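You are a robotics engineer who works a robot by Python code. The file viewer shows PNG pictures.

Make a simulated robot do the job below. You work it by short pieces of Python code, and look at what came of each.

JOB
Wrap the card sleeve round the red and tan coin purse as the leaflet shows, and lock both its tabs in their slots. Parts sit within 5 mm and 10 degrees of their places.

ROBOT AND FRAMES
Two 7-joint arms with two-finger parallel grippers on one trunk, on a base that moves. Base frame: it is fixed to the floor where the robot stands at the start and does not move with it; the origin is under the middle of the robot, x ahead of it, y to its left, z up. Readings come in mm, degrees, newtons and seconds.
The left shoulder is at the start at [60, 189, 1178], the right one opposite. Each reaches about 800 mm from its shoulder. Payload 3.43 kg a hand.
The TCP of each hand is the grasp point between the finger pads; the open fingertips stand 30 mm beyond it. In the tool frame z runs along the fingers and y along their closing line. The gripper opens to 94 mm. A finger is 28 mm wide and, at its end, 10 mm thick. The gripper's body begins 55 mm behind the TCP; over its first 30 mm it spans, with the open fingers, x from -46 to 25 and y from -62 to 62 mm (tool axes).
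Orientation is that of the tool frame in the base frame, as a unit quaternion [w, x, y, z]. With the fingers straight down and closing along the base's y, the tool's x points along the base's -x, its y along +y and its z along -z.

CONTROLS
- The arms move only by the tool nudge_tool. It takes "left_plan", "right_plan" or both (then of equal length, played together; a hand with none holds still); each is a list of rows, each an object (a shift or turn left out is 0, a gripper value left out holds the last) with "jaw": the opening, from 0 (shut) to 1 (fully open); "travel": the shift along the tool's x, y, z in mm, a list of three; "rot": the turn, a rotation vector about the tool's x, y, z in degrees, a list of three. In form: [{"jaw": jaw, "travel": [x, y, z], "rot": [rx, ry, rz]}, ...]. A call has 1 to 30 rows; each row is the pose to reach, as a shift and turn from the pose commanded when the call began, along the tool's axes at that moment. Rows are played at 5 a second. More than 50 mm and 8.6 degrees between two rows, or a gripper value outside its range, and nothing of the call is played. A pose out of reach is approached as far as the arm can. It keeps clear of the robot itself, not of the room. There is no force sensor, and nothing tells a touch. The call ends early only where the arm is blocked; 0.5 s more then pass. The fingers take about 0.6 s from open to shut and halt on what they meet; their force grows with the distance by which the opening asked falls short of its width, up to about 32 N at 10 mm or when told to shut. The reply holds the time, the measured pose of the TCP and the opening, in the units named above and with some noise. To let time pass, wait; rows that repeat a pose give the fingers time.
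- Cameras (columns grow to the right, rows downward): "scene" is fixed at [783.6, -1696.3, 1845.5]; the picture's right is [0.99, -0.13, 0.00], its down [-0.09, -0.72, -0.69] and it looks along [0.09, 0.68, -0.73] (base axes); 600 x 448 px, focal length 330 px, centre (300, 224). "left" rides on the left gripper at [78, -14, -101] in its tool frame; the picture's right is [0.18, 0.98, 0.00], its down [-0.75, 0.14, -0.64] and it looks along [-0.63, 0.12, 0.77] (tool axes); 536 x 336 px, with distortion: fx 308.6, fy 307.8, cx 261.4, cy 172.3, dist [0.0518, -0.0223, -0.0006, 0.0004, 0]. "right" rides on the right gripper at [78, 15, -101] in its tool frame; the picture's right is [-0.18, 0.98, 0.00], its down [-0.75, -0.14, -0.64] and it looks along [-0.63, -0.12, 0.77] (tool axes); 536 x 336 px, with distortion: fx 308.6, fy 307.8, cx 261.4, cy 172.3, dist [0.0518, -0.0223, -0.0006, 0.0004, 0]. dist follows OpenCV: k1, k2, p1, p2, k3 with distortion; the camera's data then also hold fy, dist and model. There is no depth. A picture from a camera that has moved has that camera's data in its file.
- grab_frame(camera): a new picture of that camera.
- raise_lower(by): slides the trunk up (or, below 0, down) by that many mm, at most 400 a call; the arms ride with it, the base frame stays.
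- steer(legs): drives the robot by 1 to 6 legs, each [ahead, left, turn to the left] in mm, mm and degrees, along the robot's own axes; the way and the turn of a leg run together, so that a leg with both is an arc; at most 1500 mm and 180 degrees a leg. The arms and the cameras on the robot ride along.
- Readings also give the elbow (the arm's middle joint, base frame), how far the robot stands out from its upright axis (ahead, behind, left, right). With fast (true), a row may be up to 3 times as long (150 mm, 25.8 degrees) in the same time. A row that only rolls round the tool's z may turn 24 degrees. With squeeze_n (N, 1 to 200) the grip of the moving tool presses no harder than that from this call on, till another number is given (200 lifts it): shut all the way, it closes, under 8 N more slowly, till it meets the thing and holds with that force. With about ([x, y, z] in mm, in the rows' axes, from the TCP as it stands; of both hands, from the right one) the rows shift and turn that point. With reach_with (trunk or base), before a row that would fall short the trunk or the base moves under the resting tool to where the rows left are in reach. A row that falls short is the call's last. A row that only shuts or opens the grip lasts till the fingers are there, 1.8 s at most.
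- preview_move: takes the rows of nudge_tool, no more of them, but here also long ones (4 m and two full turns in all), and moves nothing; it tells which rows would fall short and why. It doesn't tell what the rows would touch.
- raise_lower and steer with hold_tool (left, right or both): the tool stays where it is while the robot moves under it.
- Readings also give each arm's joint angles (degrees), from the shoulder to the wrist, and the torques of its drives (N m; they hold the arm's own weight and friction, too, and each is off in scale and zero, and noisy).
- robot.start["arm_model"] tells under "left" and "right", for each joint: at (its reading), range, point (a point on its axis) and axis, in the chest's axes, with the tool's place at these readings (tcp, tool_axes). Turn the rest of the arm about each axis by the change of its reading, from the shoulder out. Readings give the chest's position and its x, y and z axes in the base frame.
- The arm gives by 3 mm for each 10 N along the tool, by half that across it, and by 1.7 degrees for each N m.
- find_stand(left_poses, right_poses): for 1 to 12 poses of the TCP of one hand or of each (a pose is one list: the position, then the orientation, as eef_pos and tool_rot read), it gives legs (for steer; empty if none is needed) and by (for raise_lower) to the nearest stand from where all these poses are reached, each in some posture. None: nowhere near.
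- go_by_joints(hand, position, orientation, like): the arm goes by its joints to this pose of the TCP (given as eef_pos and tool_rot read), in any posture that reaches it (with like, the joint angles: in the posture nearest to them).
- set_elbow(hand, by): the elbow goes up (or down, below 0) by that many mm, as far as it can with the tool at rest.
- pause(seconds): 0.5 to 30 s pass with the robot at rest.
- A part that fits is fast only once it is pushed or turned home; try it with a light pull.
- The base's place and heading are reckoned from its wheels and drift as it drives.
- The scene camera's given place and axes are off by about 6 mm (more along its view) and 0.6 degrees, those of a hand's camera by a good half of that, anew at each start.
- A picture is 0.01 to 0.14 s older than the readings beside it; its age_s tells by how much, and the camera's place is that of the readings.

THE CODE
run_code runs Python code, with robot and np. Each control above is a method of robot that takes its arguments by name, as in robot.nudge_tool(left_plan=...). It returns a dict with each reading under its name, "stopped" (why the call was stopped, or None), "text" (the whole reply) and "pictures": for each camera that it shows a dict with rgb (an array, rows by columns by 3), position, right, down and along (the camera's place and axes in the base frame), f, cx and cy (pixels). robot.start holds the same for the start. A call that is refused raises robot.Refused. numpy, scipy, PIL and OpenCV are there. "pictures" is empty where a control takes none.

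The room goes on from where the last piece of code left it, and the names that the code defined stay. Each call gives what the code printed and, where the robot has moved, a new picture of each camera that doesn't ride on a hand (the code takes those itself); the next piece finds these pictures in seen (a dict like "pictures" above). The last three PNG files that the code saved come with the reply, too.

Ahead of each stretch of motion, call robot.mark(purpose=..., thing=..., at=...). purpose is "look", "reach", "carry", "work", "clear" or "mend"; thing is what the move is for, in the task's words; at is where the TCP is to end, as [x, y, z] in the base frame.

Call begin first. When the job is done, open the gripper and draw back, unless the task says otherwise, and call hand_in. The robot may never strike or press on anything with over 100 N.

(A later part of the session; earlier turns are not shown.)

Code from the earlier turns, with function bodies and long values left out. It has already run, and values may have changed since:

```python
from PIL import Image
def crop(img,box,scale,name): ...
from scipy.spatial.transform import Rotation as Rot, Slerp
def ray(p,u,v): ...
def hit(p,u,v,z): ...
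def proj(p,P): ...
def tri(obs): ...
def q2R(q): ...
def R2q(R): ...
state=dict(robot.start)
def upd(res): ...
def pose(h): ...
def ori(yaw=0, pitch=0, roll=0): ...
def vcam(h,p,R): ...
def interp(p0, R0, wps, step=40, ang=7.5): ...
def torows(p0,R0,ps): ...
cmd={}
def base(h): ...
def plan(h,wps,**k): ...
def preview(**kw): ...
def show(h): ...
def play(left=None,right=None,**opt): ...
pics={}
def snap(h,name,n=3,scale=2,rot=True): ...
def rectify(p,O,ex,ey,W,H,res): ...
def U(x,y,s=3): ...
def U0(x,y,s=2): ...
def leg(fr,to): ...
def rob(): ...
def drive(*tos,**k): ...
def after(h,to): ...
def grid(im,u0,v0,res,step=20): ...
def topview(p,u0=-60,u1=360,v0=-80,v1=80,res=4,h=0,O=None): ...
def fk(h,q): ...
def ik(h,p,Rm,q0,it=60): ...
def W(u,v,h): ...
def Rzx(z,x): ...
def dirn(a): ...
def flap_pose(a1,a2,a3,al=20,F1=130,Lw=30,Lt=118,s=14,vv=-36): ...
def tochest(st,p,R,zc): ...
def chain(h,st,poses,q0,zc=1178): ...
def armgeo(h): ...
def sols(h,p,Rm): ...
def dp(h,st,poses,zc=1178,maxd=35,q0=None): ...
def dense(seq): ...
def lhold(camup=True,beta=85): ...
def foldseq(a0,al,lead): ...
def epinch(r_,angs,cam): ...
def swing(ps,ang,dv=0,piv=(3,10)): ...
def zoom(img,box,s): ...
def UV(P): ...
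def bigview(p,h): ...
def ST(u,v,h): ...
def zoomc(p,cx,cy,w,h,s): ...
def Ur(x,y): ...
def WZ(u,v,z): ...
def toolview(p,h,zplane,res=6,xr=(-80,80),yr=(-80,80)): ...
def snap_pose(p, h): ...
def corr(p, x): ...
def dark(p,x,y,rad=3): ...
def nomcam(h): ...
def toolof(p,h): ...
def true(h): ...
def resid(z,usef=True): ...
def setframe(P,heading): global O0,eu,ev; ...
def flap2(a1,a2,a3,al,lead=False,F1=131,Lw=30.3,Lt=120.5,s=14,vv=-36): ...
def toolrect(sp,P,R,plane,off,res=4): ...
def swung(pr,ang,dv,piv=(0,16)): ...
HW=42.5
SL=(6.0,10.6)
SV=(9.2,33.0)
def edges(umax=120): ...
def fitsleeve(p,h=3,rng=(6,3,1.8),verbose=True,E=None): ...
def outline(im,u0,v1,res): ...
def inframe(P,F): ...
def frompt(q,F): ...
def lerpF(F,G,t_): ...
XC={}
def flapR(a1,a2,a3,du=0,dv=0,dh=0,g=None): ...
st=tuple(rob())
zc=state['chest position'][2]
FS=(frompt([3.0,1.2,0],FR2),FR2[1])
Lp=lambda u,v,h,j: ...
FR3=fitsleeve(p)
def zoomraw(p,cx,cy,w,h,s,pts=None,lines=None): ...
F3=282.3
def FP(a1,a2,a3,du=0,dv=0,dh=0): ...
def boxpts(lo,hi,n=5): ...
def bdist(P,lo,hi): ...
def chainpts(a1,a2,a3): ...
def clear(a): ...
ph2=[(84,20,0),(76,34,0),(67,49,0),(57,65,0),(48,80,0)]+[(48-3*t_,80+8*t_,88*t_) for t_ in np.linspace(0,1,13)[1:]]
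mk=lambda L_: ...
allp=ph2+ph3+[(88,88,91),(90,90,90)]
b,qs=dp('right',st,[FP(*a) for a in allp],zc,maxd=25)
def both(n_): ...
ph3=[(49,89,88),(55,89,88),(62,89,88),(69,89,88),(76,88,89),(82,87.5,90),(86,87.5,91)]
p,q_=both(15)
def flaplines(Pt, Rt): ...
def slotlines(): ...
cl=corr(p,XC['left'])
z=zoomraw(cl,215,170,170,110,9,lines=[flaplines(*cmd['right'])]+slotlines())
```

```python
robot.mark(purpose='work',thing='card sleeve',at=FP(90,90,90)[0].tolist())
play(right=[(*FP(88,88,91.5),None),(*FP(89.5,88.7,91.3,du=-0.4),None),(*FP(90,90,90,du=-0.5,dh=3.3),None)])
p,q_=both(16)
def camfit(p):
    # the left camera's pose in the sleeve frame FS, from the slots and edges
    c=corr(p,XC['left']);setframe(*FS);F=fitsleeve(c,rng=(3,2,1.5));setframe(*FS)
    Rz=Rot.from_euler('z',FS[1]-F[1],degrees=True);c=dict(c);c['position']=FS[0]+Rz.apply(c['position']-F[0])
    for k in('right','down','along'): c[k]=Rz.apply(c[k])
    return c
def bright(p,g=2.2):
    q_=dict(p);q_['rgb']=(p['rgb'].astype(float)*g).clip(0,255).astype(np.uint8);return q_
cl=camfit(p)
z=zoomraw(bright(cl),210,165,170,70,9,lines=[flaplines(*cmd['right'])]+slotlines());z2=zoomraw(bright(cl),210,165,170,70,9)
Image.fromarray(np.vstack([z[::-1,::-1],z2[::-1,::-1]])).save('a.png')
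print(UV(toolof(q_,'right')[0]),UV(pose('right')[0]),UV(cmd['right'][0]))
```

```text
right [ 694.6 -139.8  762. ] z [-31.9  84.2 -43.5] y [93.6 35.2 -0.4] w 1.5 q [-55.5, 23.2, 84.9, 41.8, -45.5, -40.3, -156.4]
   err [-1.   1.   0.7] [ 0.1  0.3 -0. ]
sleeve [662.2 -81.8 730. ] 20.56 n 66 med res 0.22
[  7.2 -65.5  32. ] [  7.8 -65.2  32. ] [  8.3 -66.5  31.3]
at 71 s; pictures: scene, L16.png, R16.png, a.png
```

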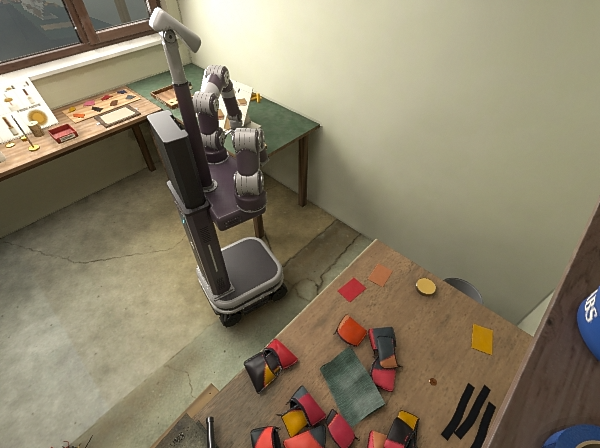

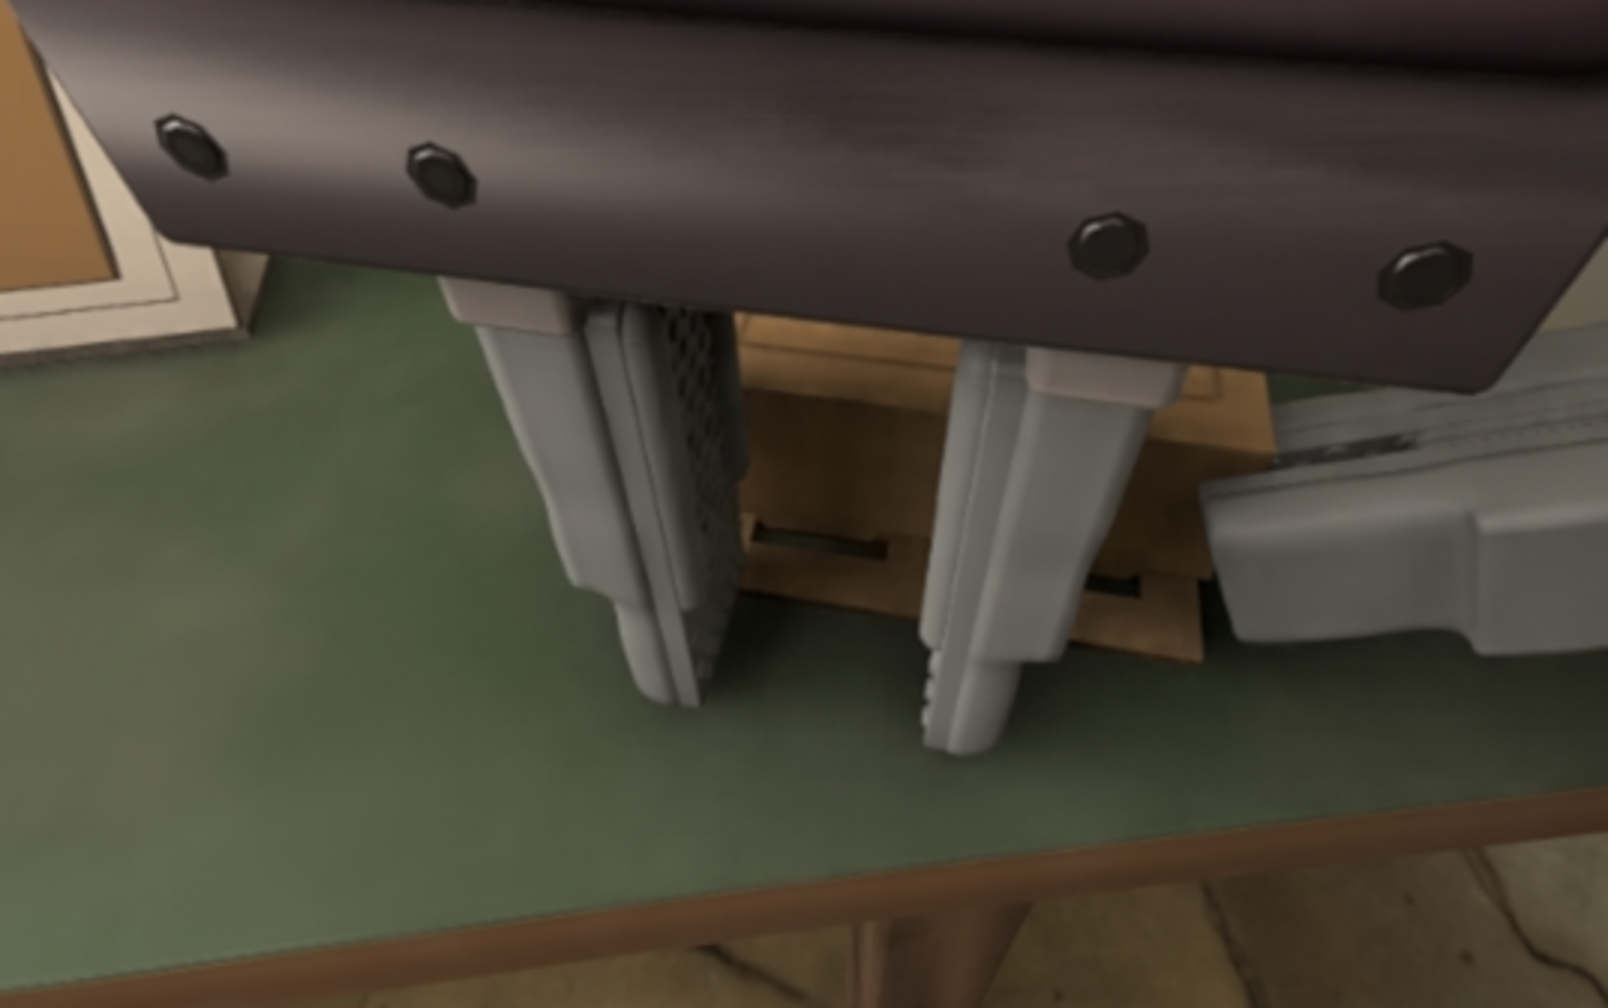

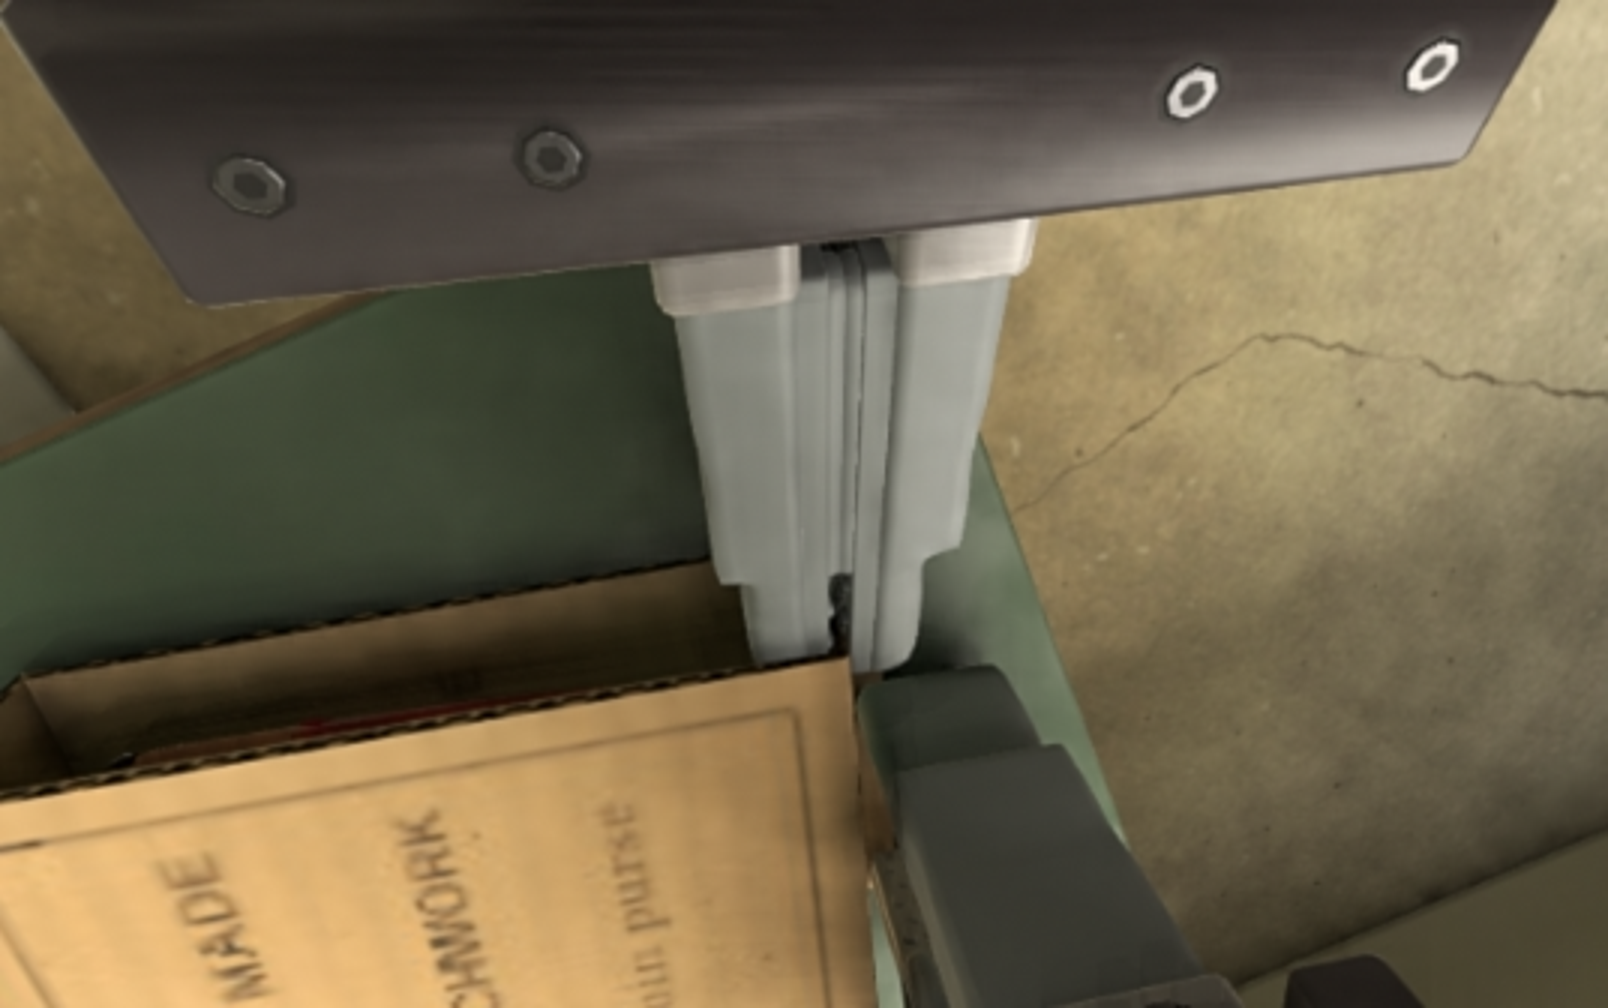

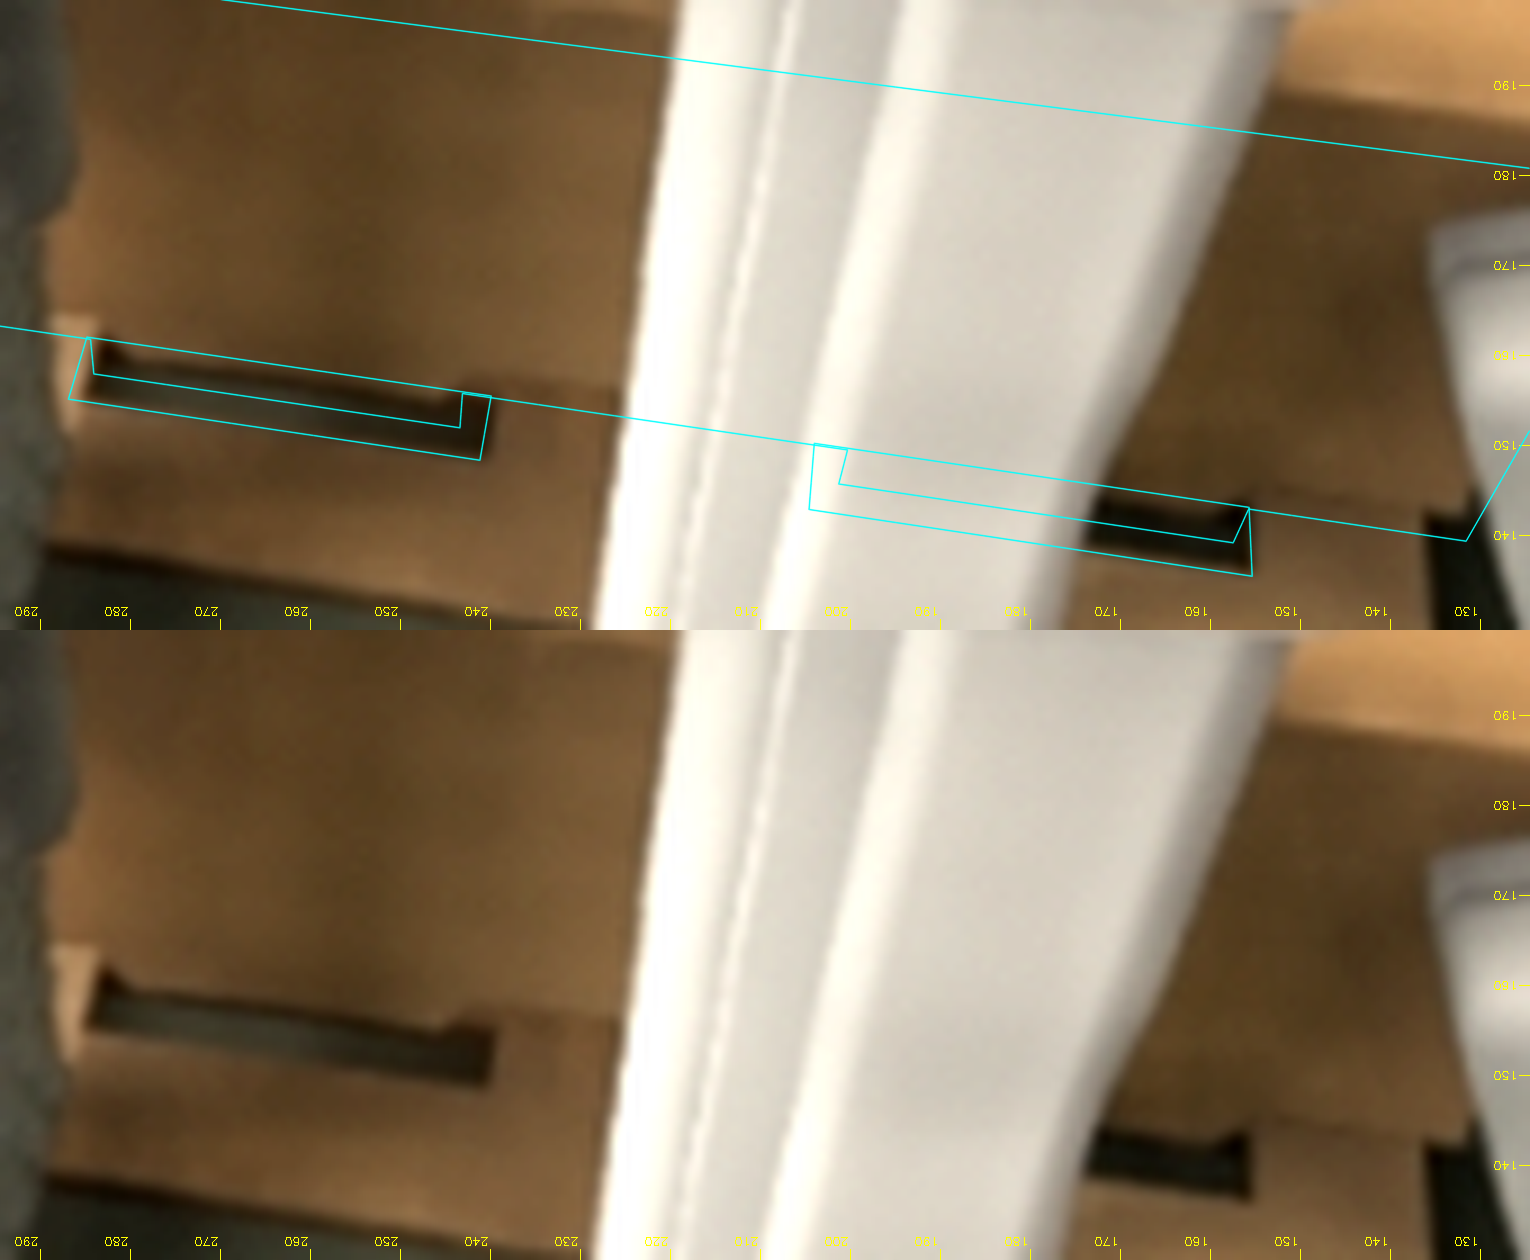

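```python
cl15=camfit(pics['L15'])
def withimg(c,p): d=dict(c);d['rgb']=p['rgb'];return d
def look(n_,name='a.png'):
    cl=withimg(cl15,pics['L%d'%n_])
    z=zoomraw(bright(cl),210,158,170,56,9,lines=[flaplines(*cmd['right'])]+slotlines());z2=zoomraw(bright(cl),210,158,170,56,9)
    return np.vstack([z[::-1,::-1],z2[::-1,::-1]])
Image.fromarray(look(16)).save('b.png')
play(right=[(*FP(90,90,90,du=-0.8,dh=1.6),None),(*FP(90,90,90,du=-0.8,dh=-0.3),None)])
p,q_=both(17);Image.fromarray(look(17)).save('a.png')
print(UV(toolof(q_,'right')[0]),UV(pose('right')[0]),UV(cmd['right'][0]),state['right_joint torques'])
Image.fromarray(look(17)).save('a.png');Image.open('b.png').save('b.png');Image.open('R17.png').save('R17.png')
```

```text
sleeve [662.2 -81.5 730. ] 20.67 n 72 med res 0.12
right [ 695.  -141.1  757.8] z [-31.9  84.2 -43.5] y [93.6 35.2 -0.4] w 1.5 q [-55.5, 24.1, 84.8, 41.3, -45.4, -40.4, -156.7]
   err [-0.3 -0.2  0.1] [ 0.1  0.3 -0. ]
[  8.4 -65.5  27. ] [  7.7 -66.5  27.8] [  8.  -66.5  27.7] [-0.19, -11.47, -9.03, -3.63, 0.14, -0.55, 0.0]
at 72 s; pictures: scene, a.png, b.png, R17.png
```

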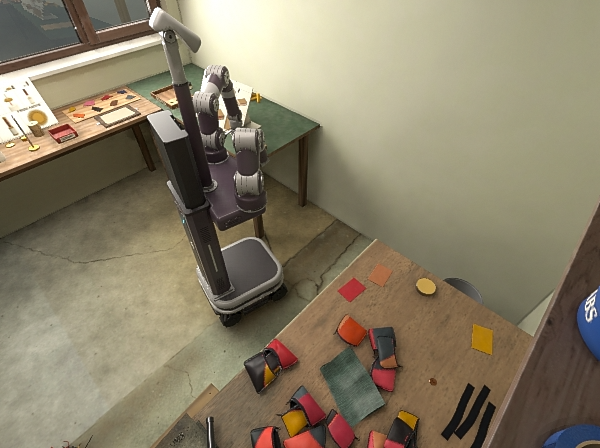

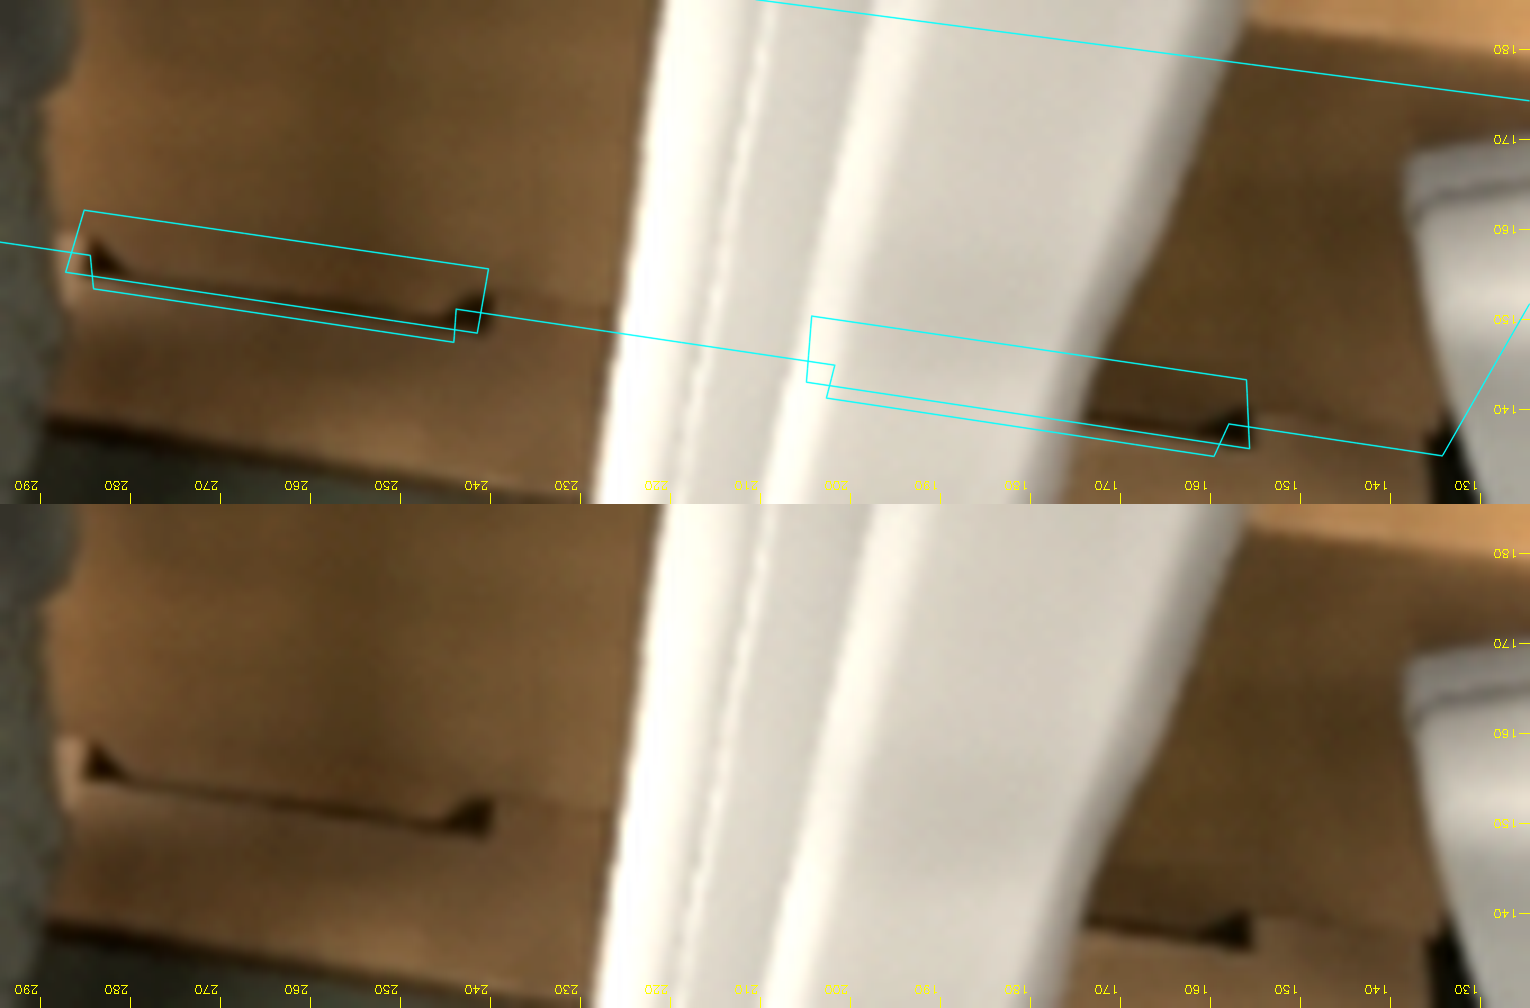

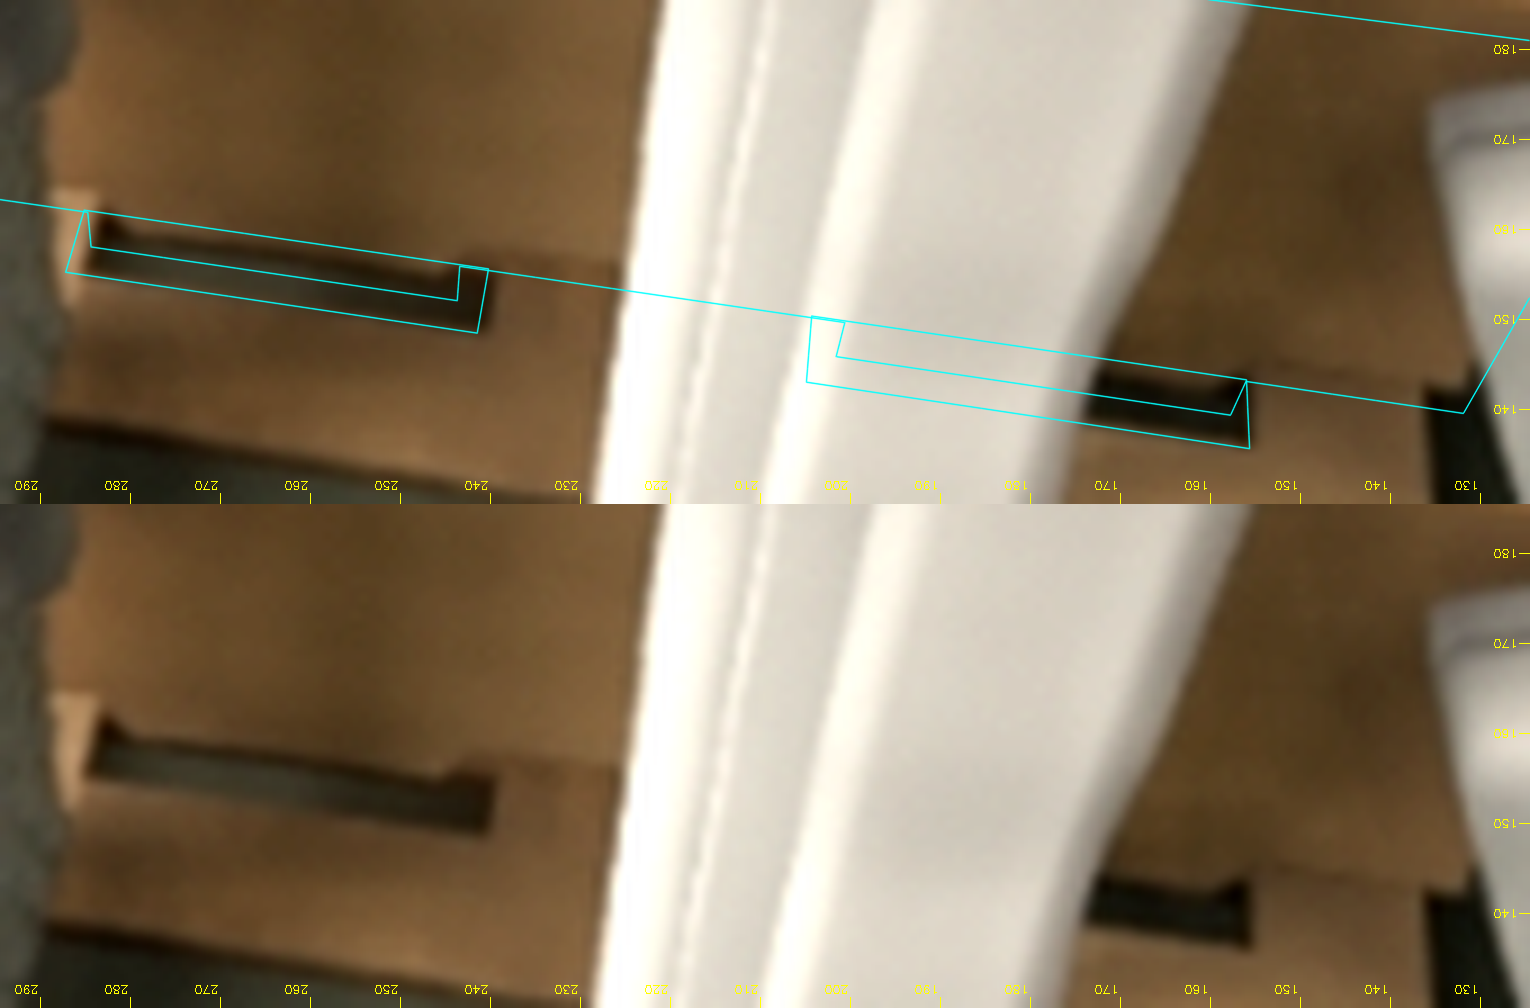

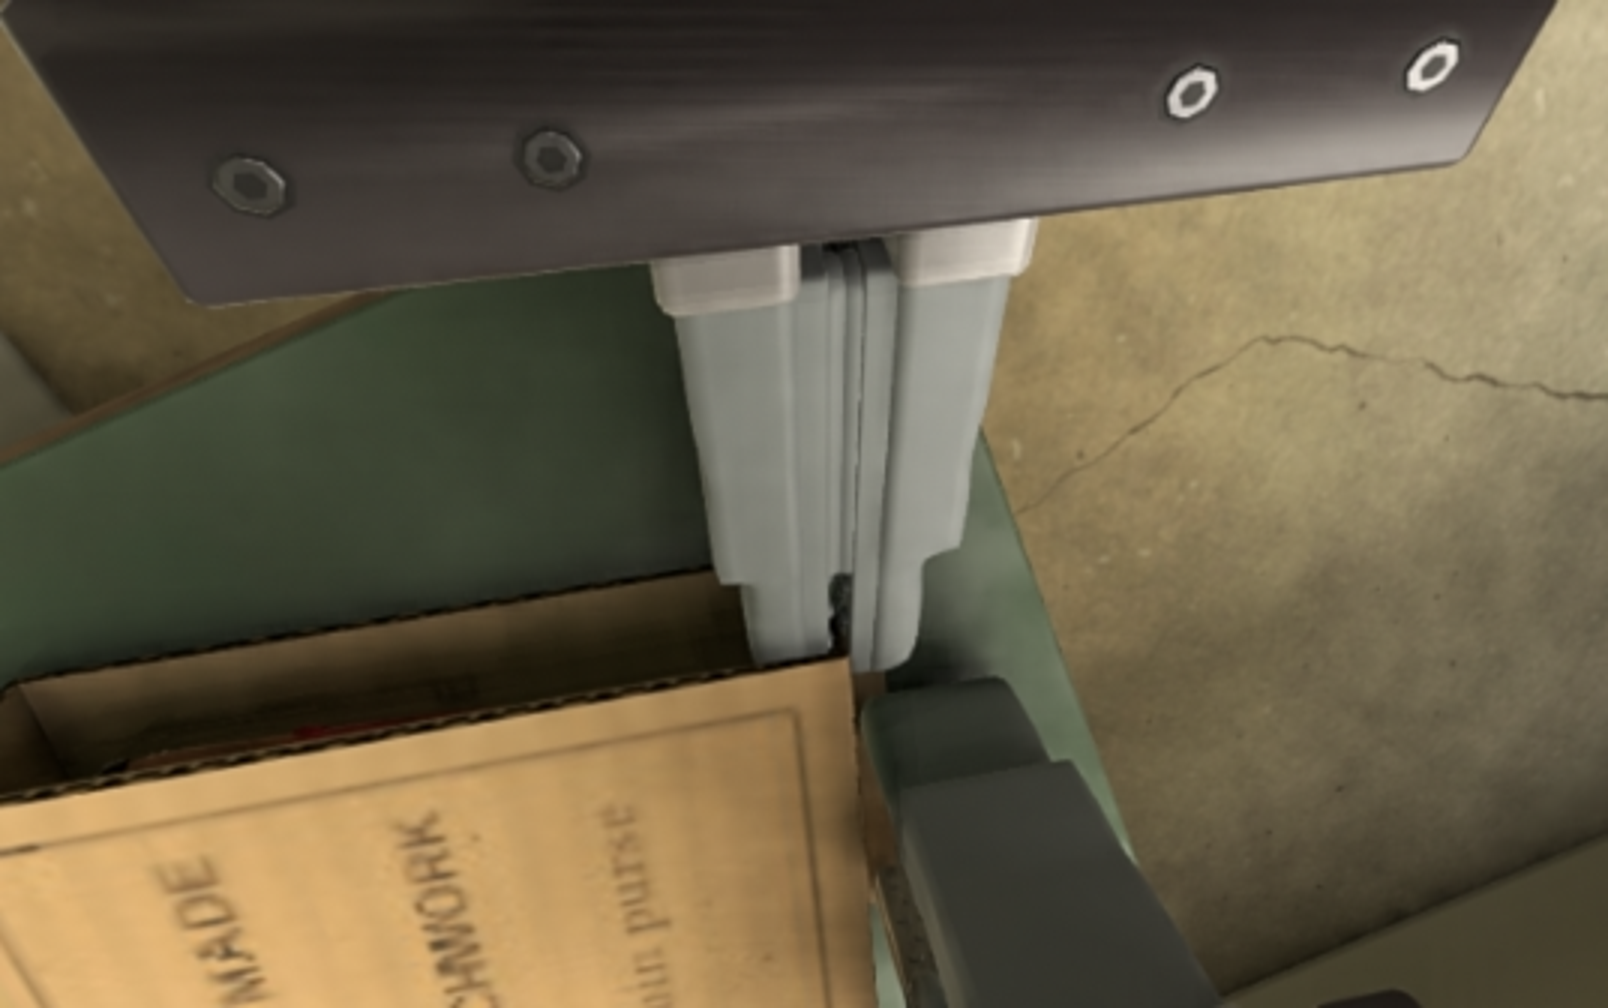

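```python
play(right=[(*FP(90,90,90,du=-0.7,dh=-1.8),None),(*FP(90,90,90,du=-0.7,dh=-3.3),None),(*FP(90,90,90,du=-0.7,dh=-3.3),None)])
p,q_=both(18)
print(UV(toolof(q_,'right')[0]),UV(pose('right')[0]),UV(cmd['right'][0]),state['right_joint torques'])
Image.fromarray(look(18)).save('a.png')
```

```text
right [ 693.4 -141.6  756.4] z [-31.9  84.2 -43.5] y [93.6 35.2 -0.4] w 1.5 q [-55.5, 24.7, 84.8, 40.9, -45.2, -40.6, -157.0]
   err [-2.  -0.7  1.7] [ 0.1  0.3 -0. ]
[  7.9 -64.4  25.3] [  6.  -66.4  26.4] [  8.1 -66.5  24.7] [-0.1, -10.22, -8.22, -3.71, 0.24, -0.58, -0.05]
at 73 s; pictures: scene, L18.png, R18.png, a.png
```

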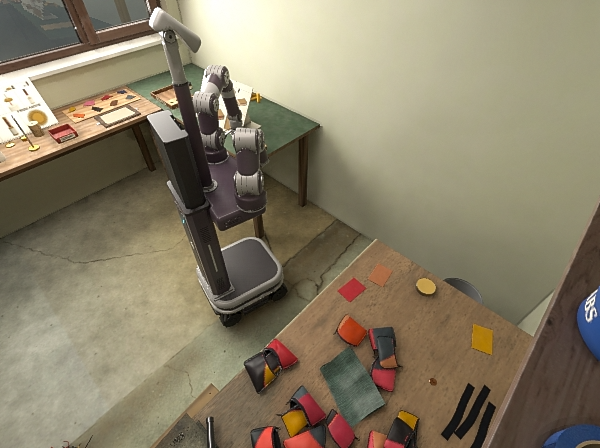

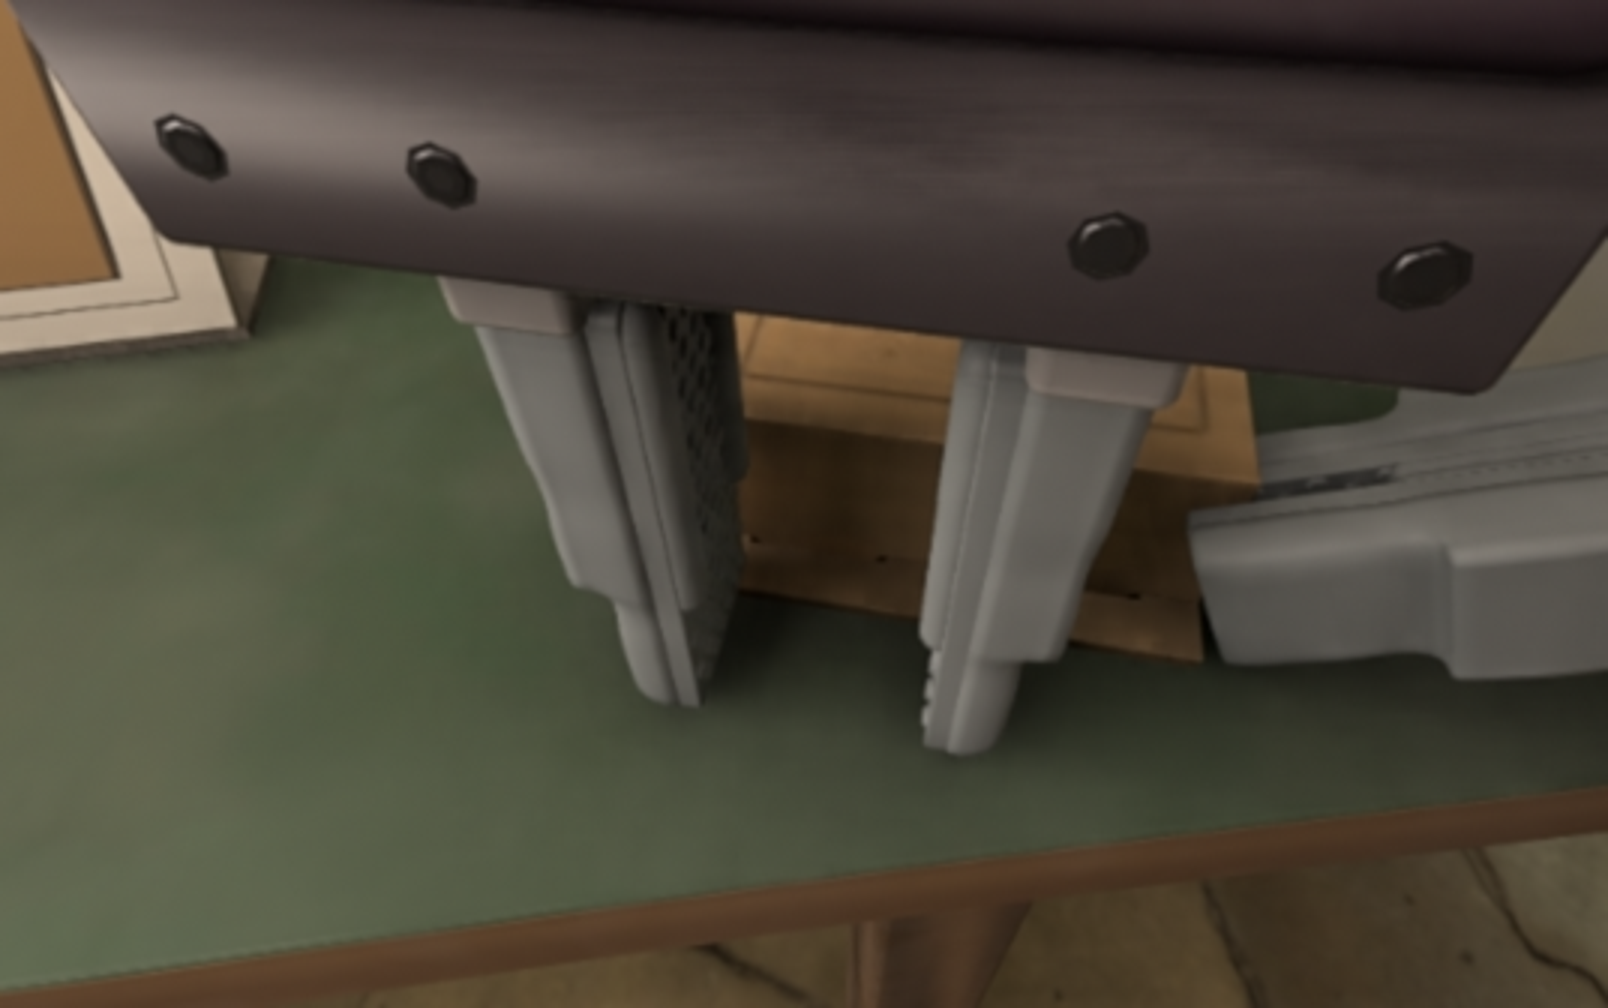

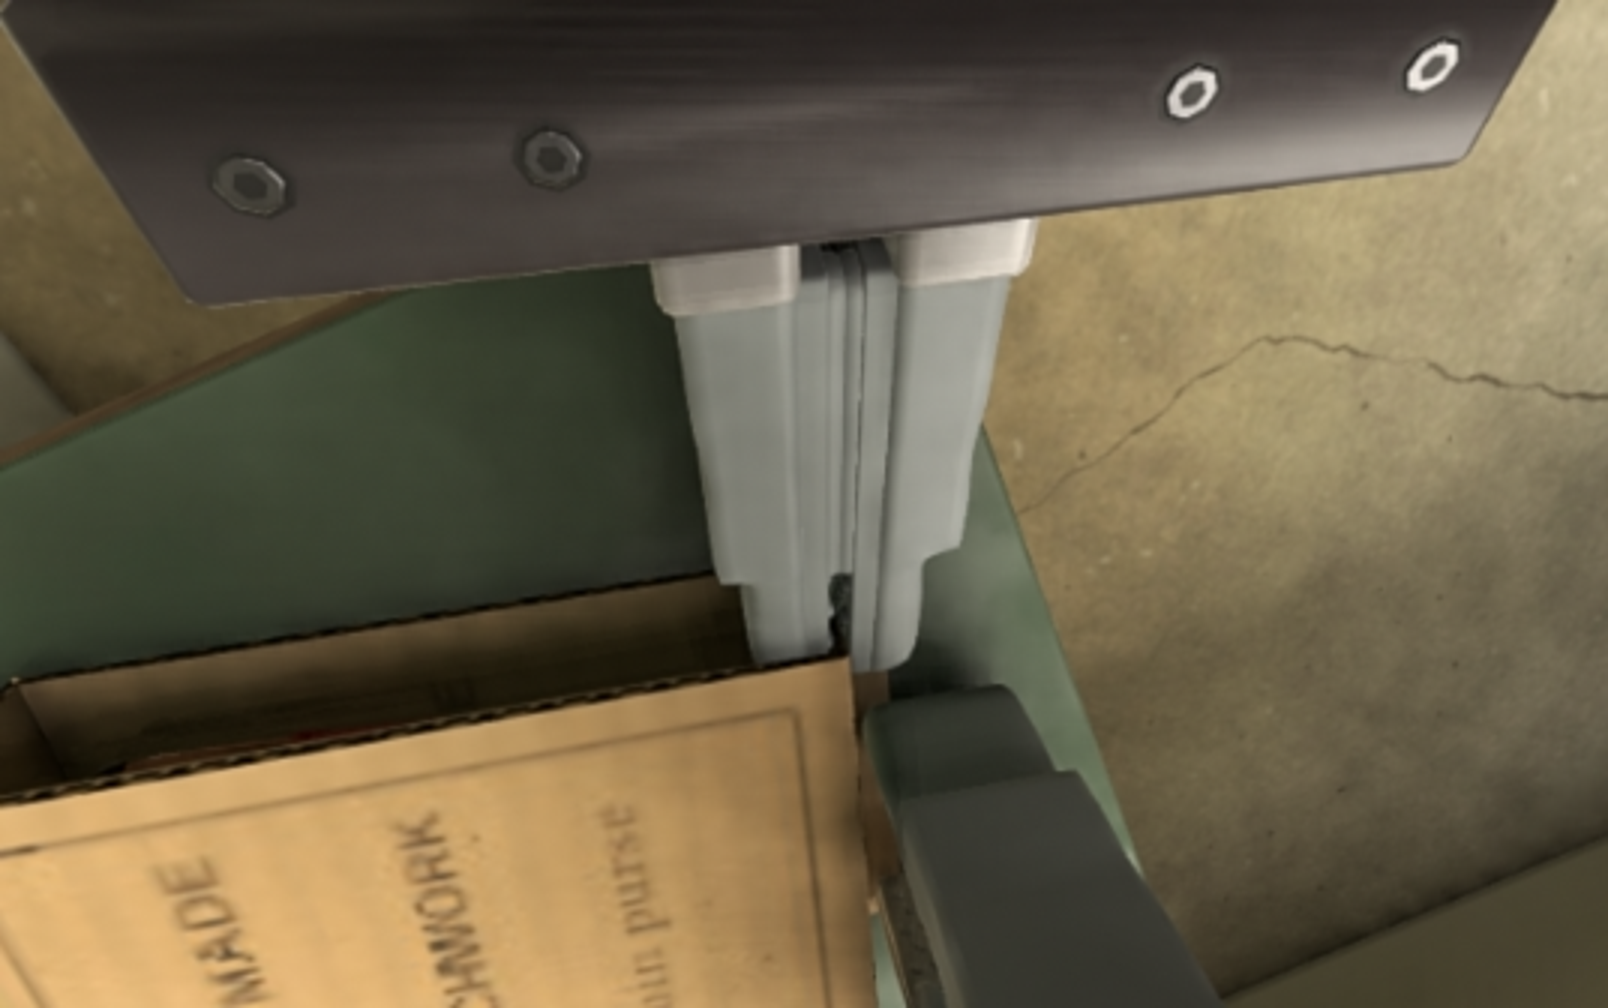

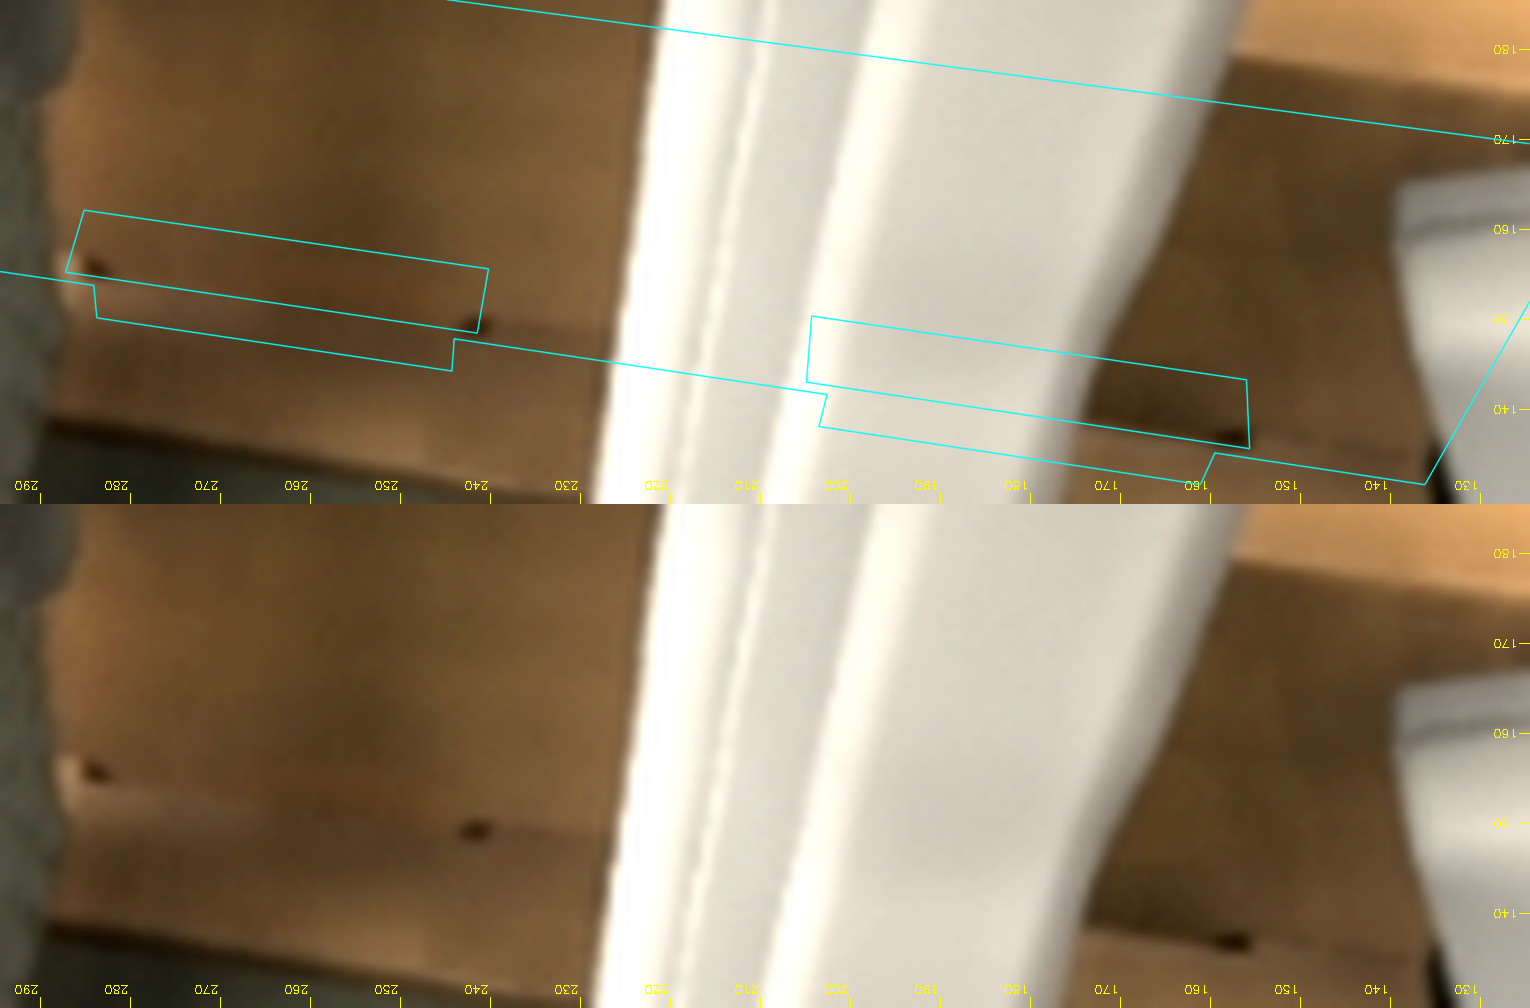

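```python
play(right=[(*FP(90,90,90,du=-0.6,dh=-5.0),None)]*2)
p,q_=both(19)
print(UV(toolof(q_,'right')[0]),UV(pose('right')[0]),UV(cmd['right'][0]),state['right_joint torques'])
def strip(n_): return zoomraw(bright(withimg(cl15,pics['L%d'%n_])),205,155,180,62,8)[::-1,::-1]
Image.fromarray(np.vstack([strip(18),strip(19)])).save('a.png')
```

```text
right [ 693.4 -141.6  756.3] z [-31.9  84.2 -43.5] y [93.6 35.2 -0.4] w 1.5 q [-55.4, 24.9, 84.6, 40.9, -45.4, -40.7, -156.8]
   err [-2.1 -0.7  3.3] [ 0.1  0.3 -0. ]
[  7.9 -64.5  25.2] [  6.  -66.4  26.3] [  8.2 -66.5  23. ] [1.46, -9.13, -6.99, -2.42, 0.25, 0.31, -0.01]
at 73 s; pictures: scene, L19.png, R19.png, a.png
```

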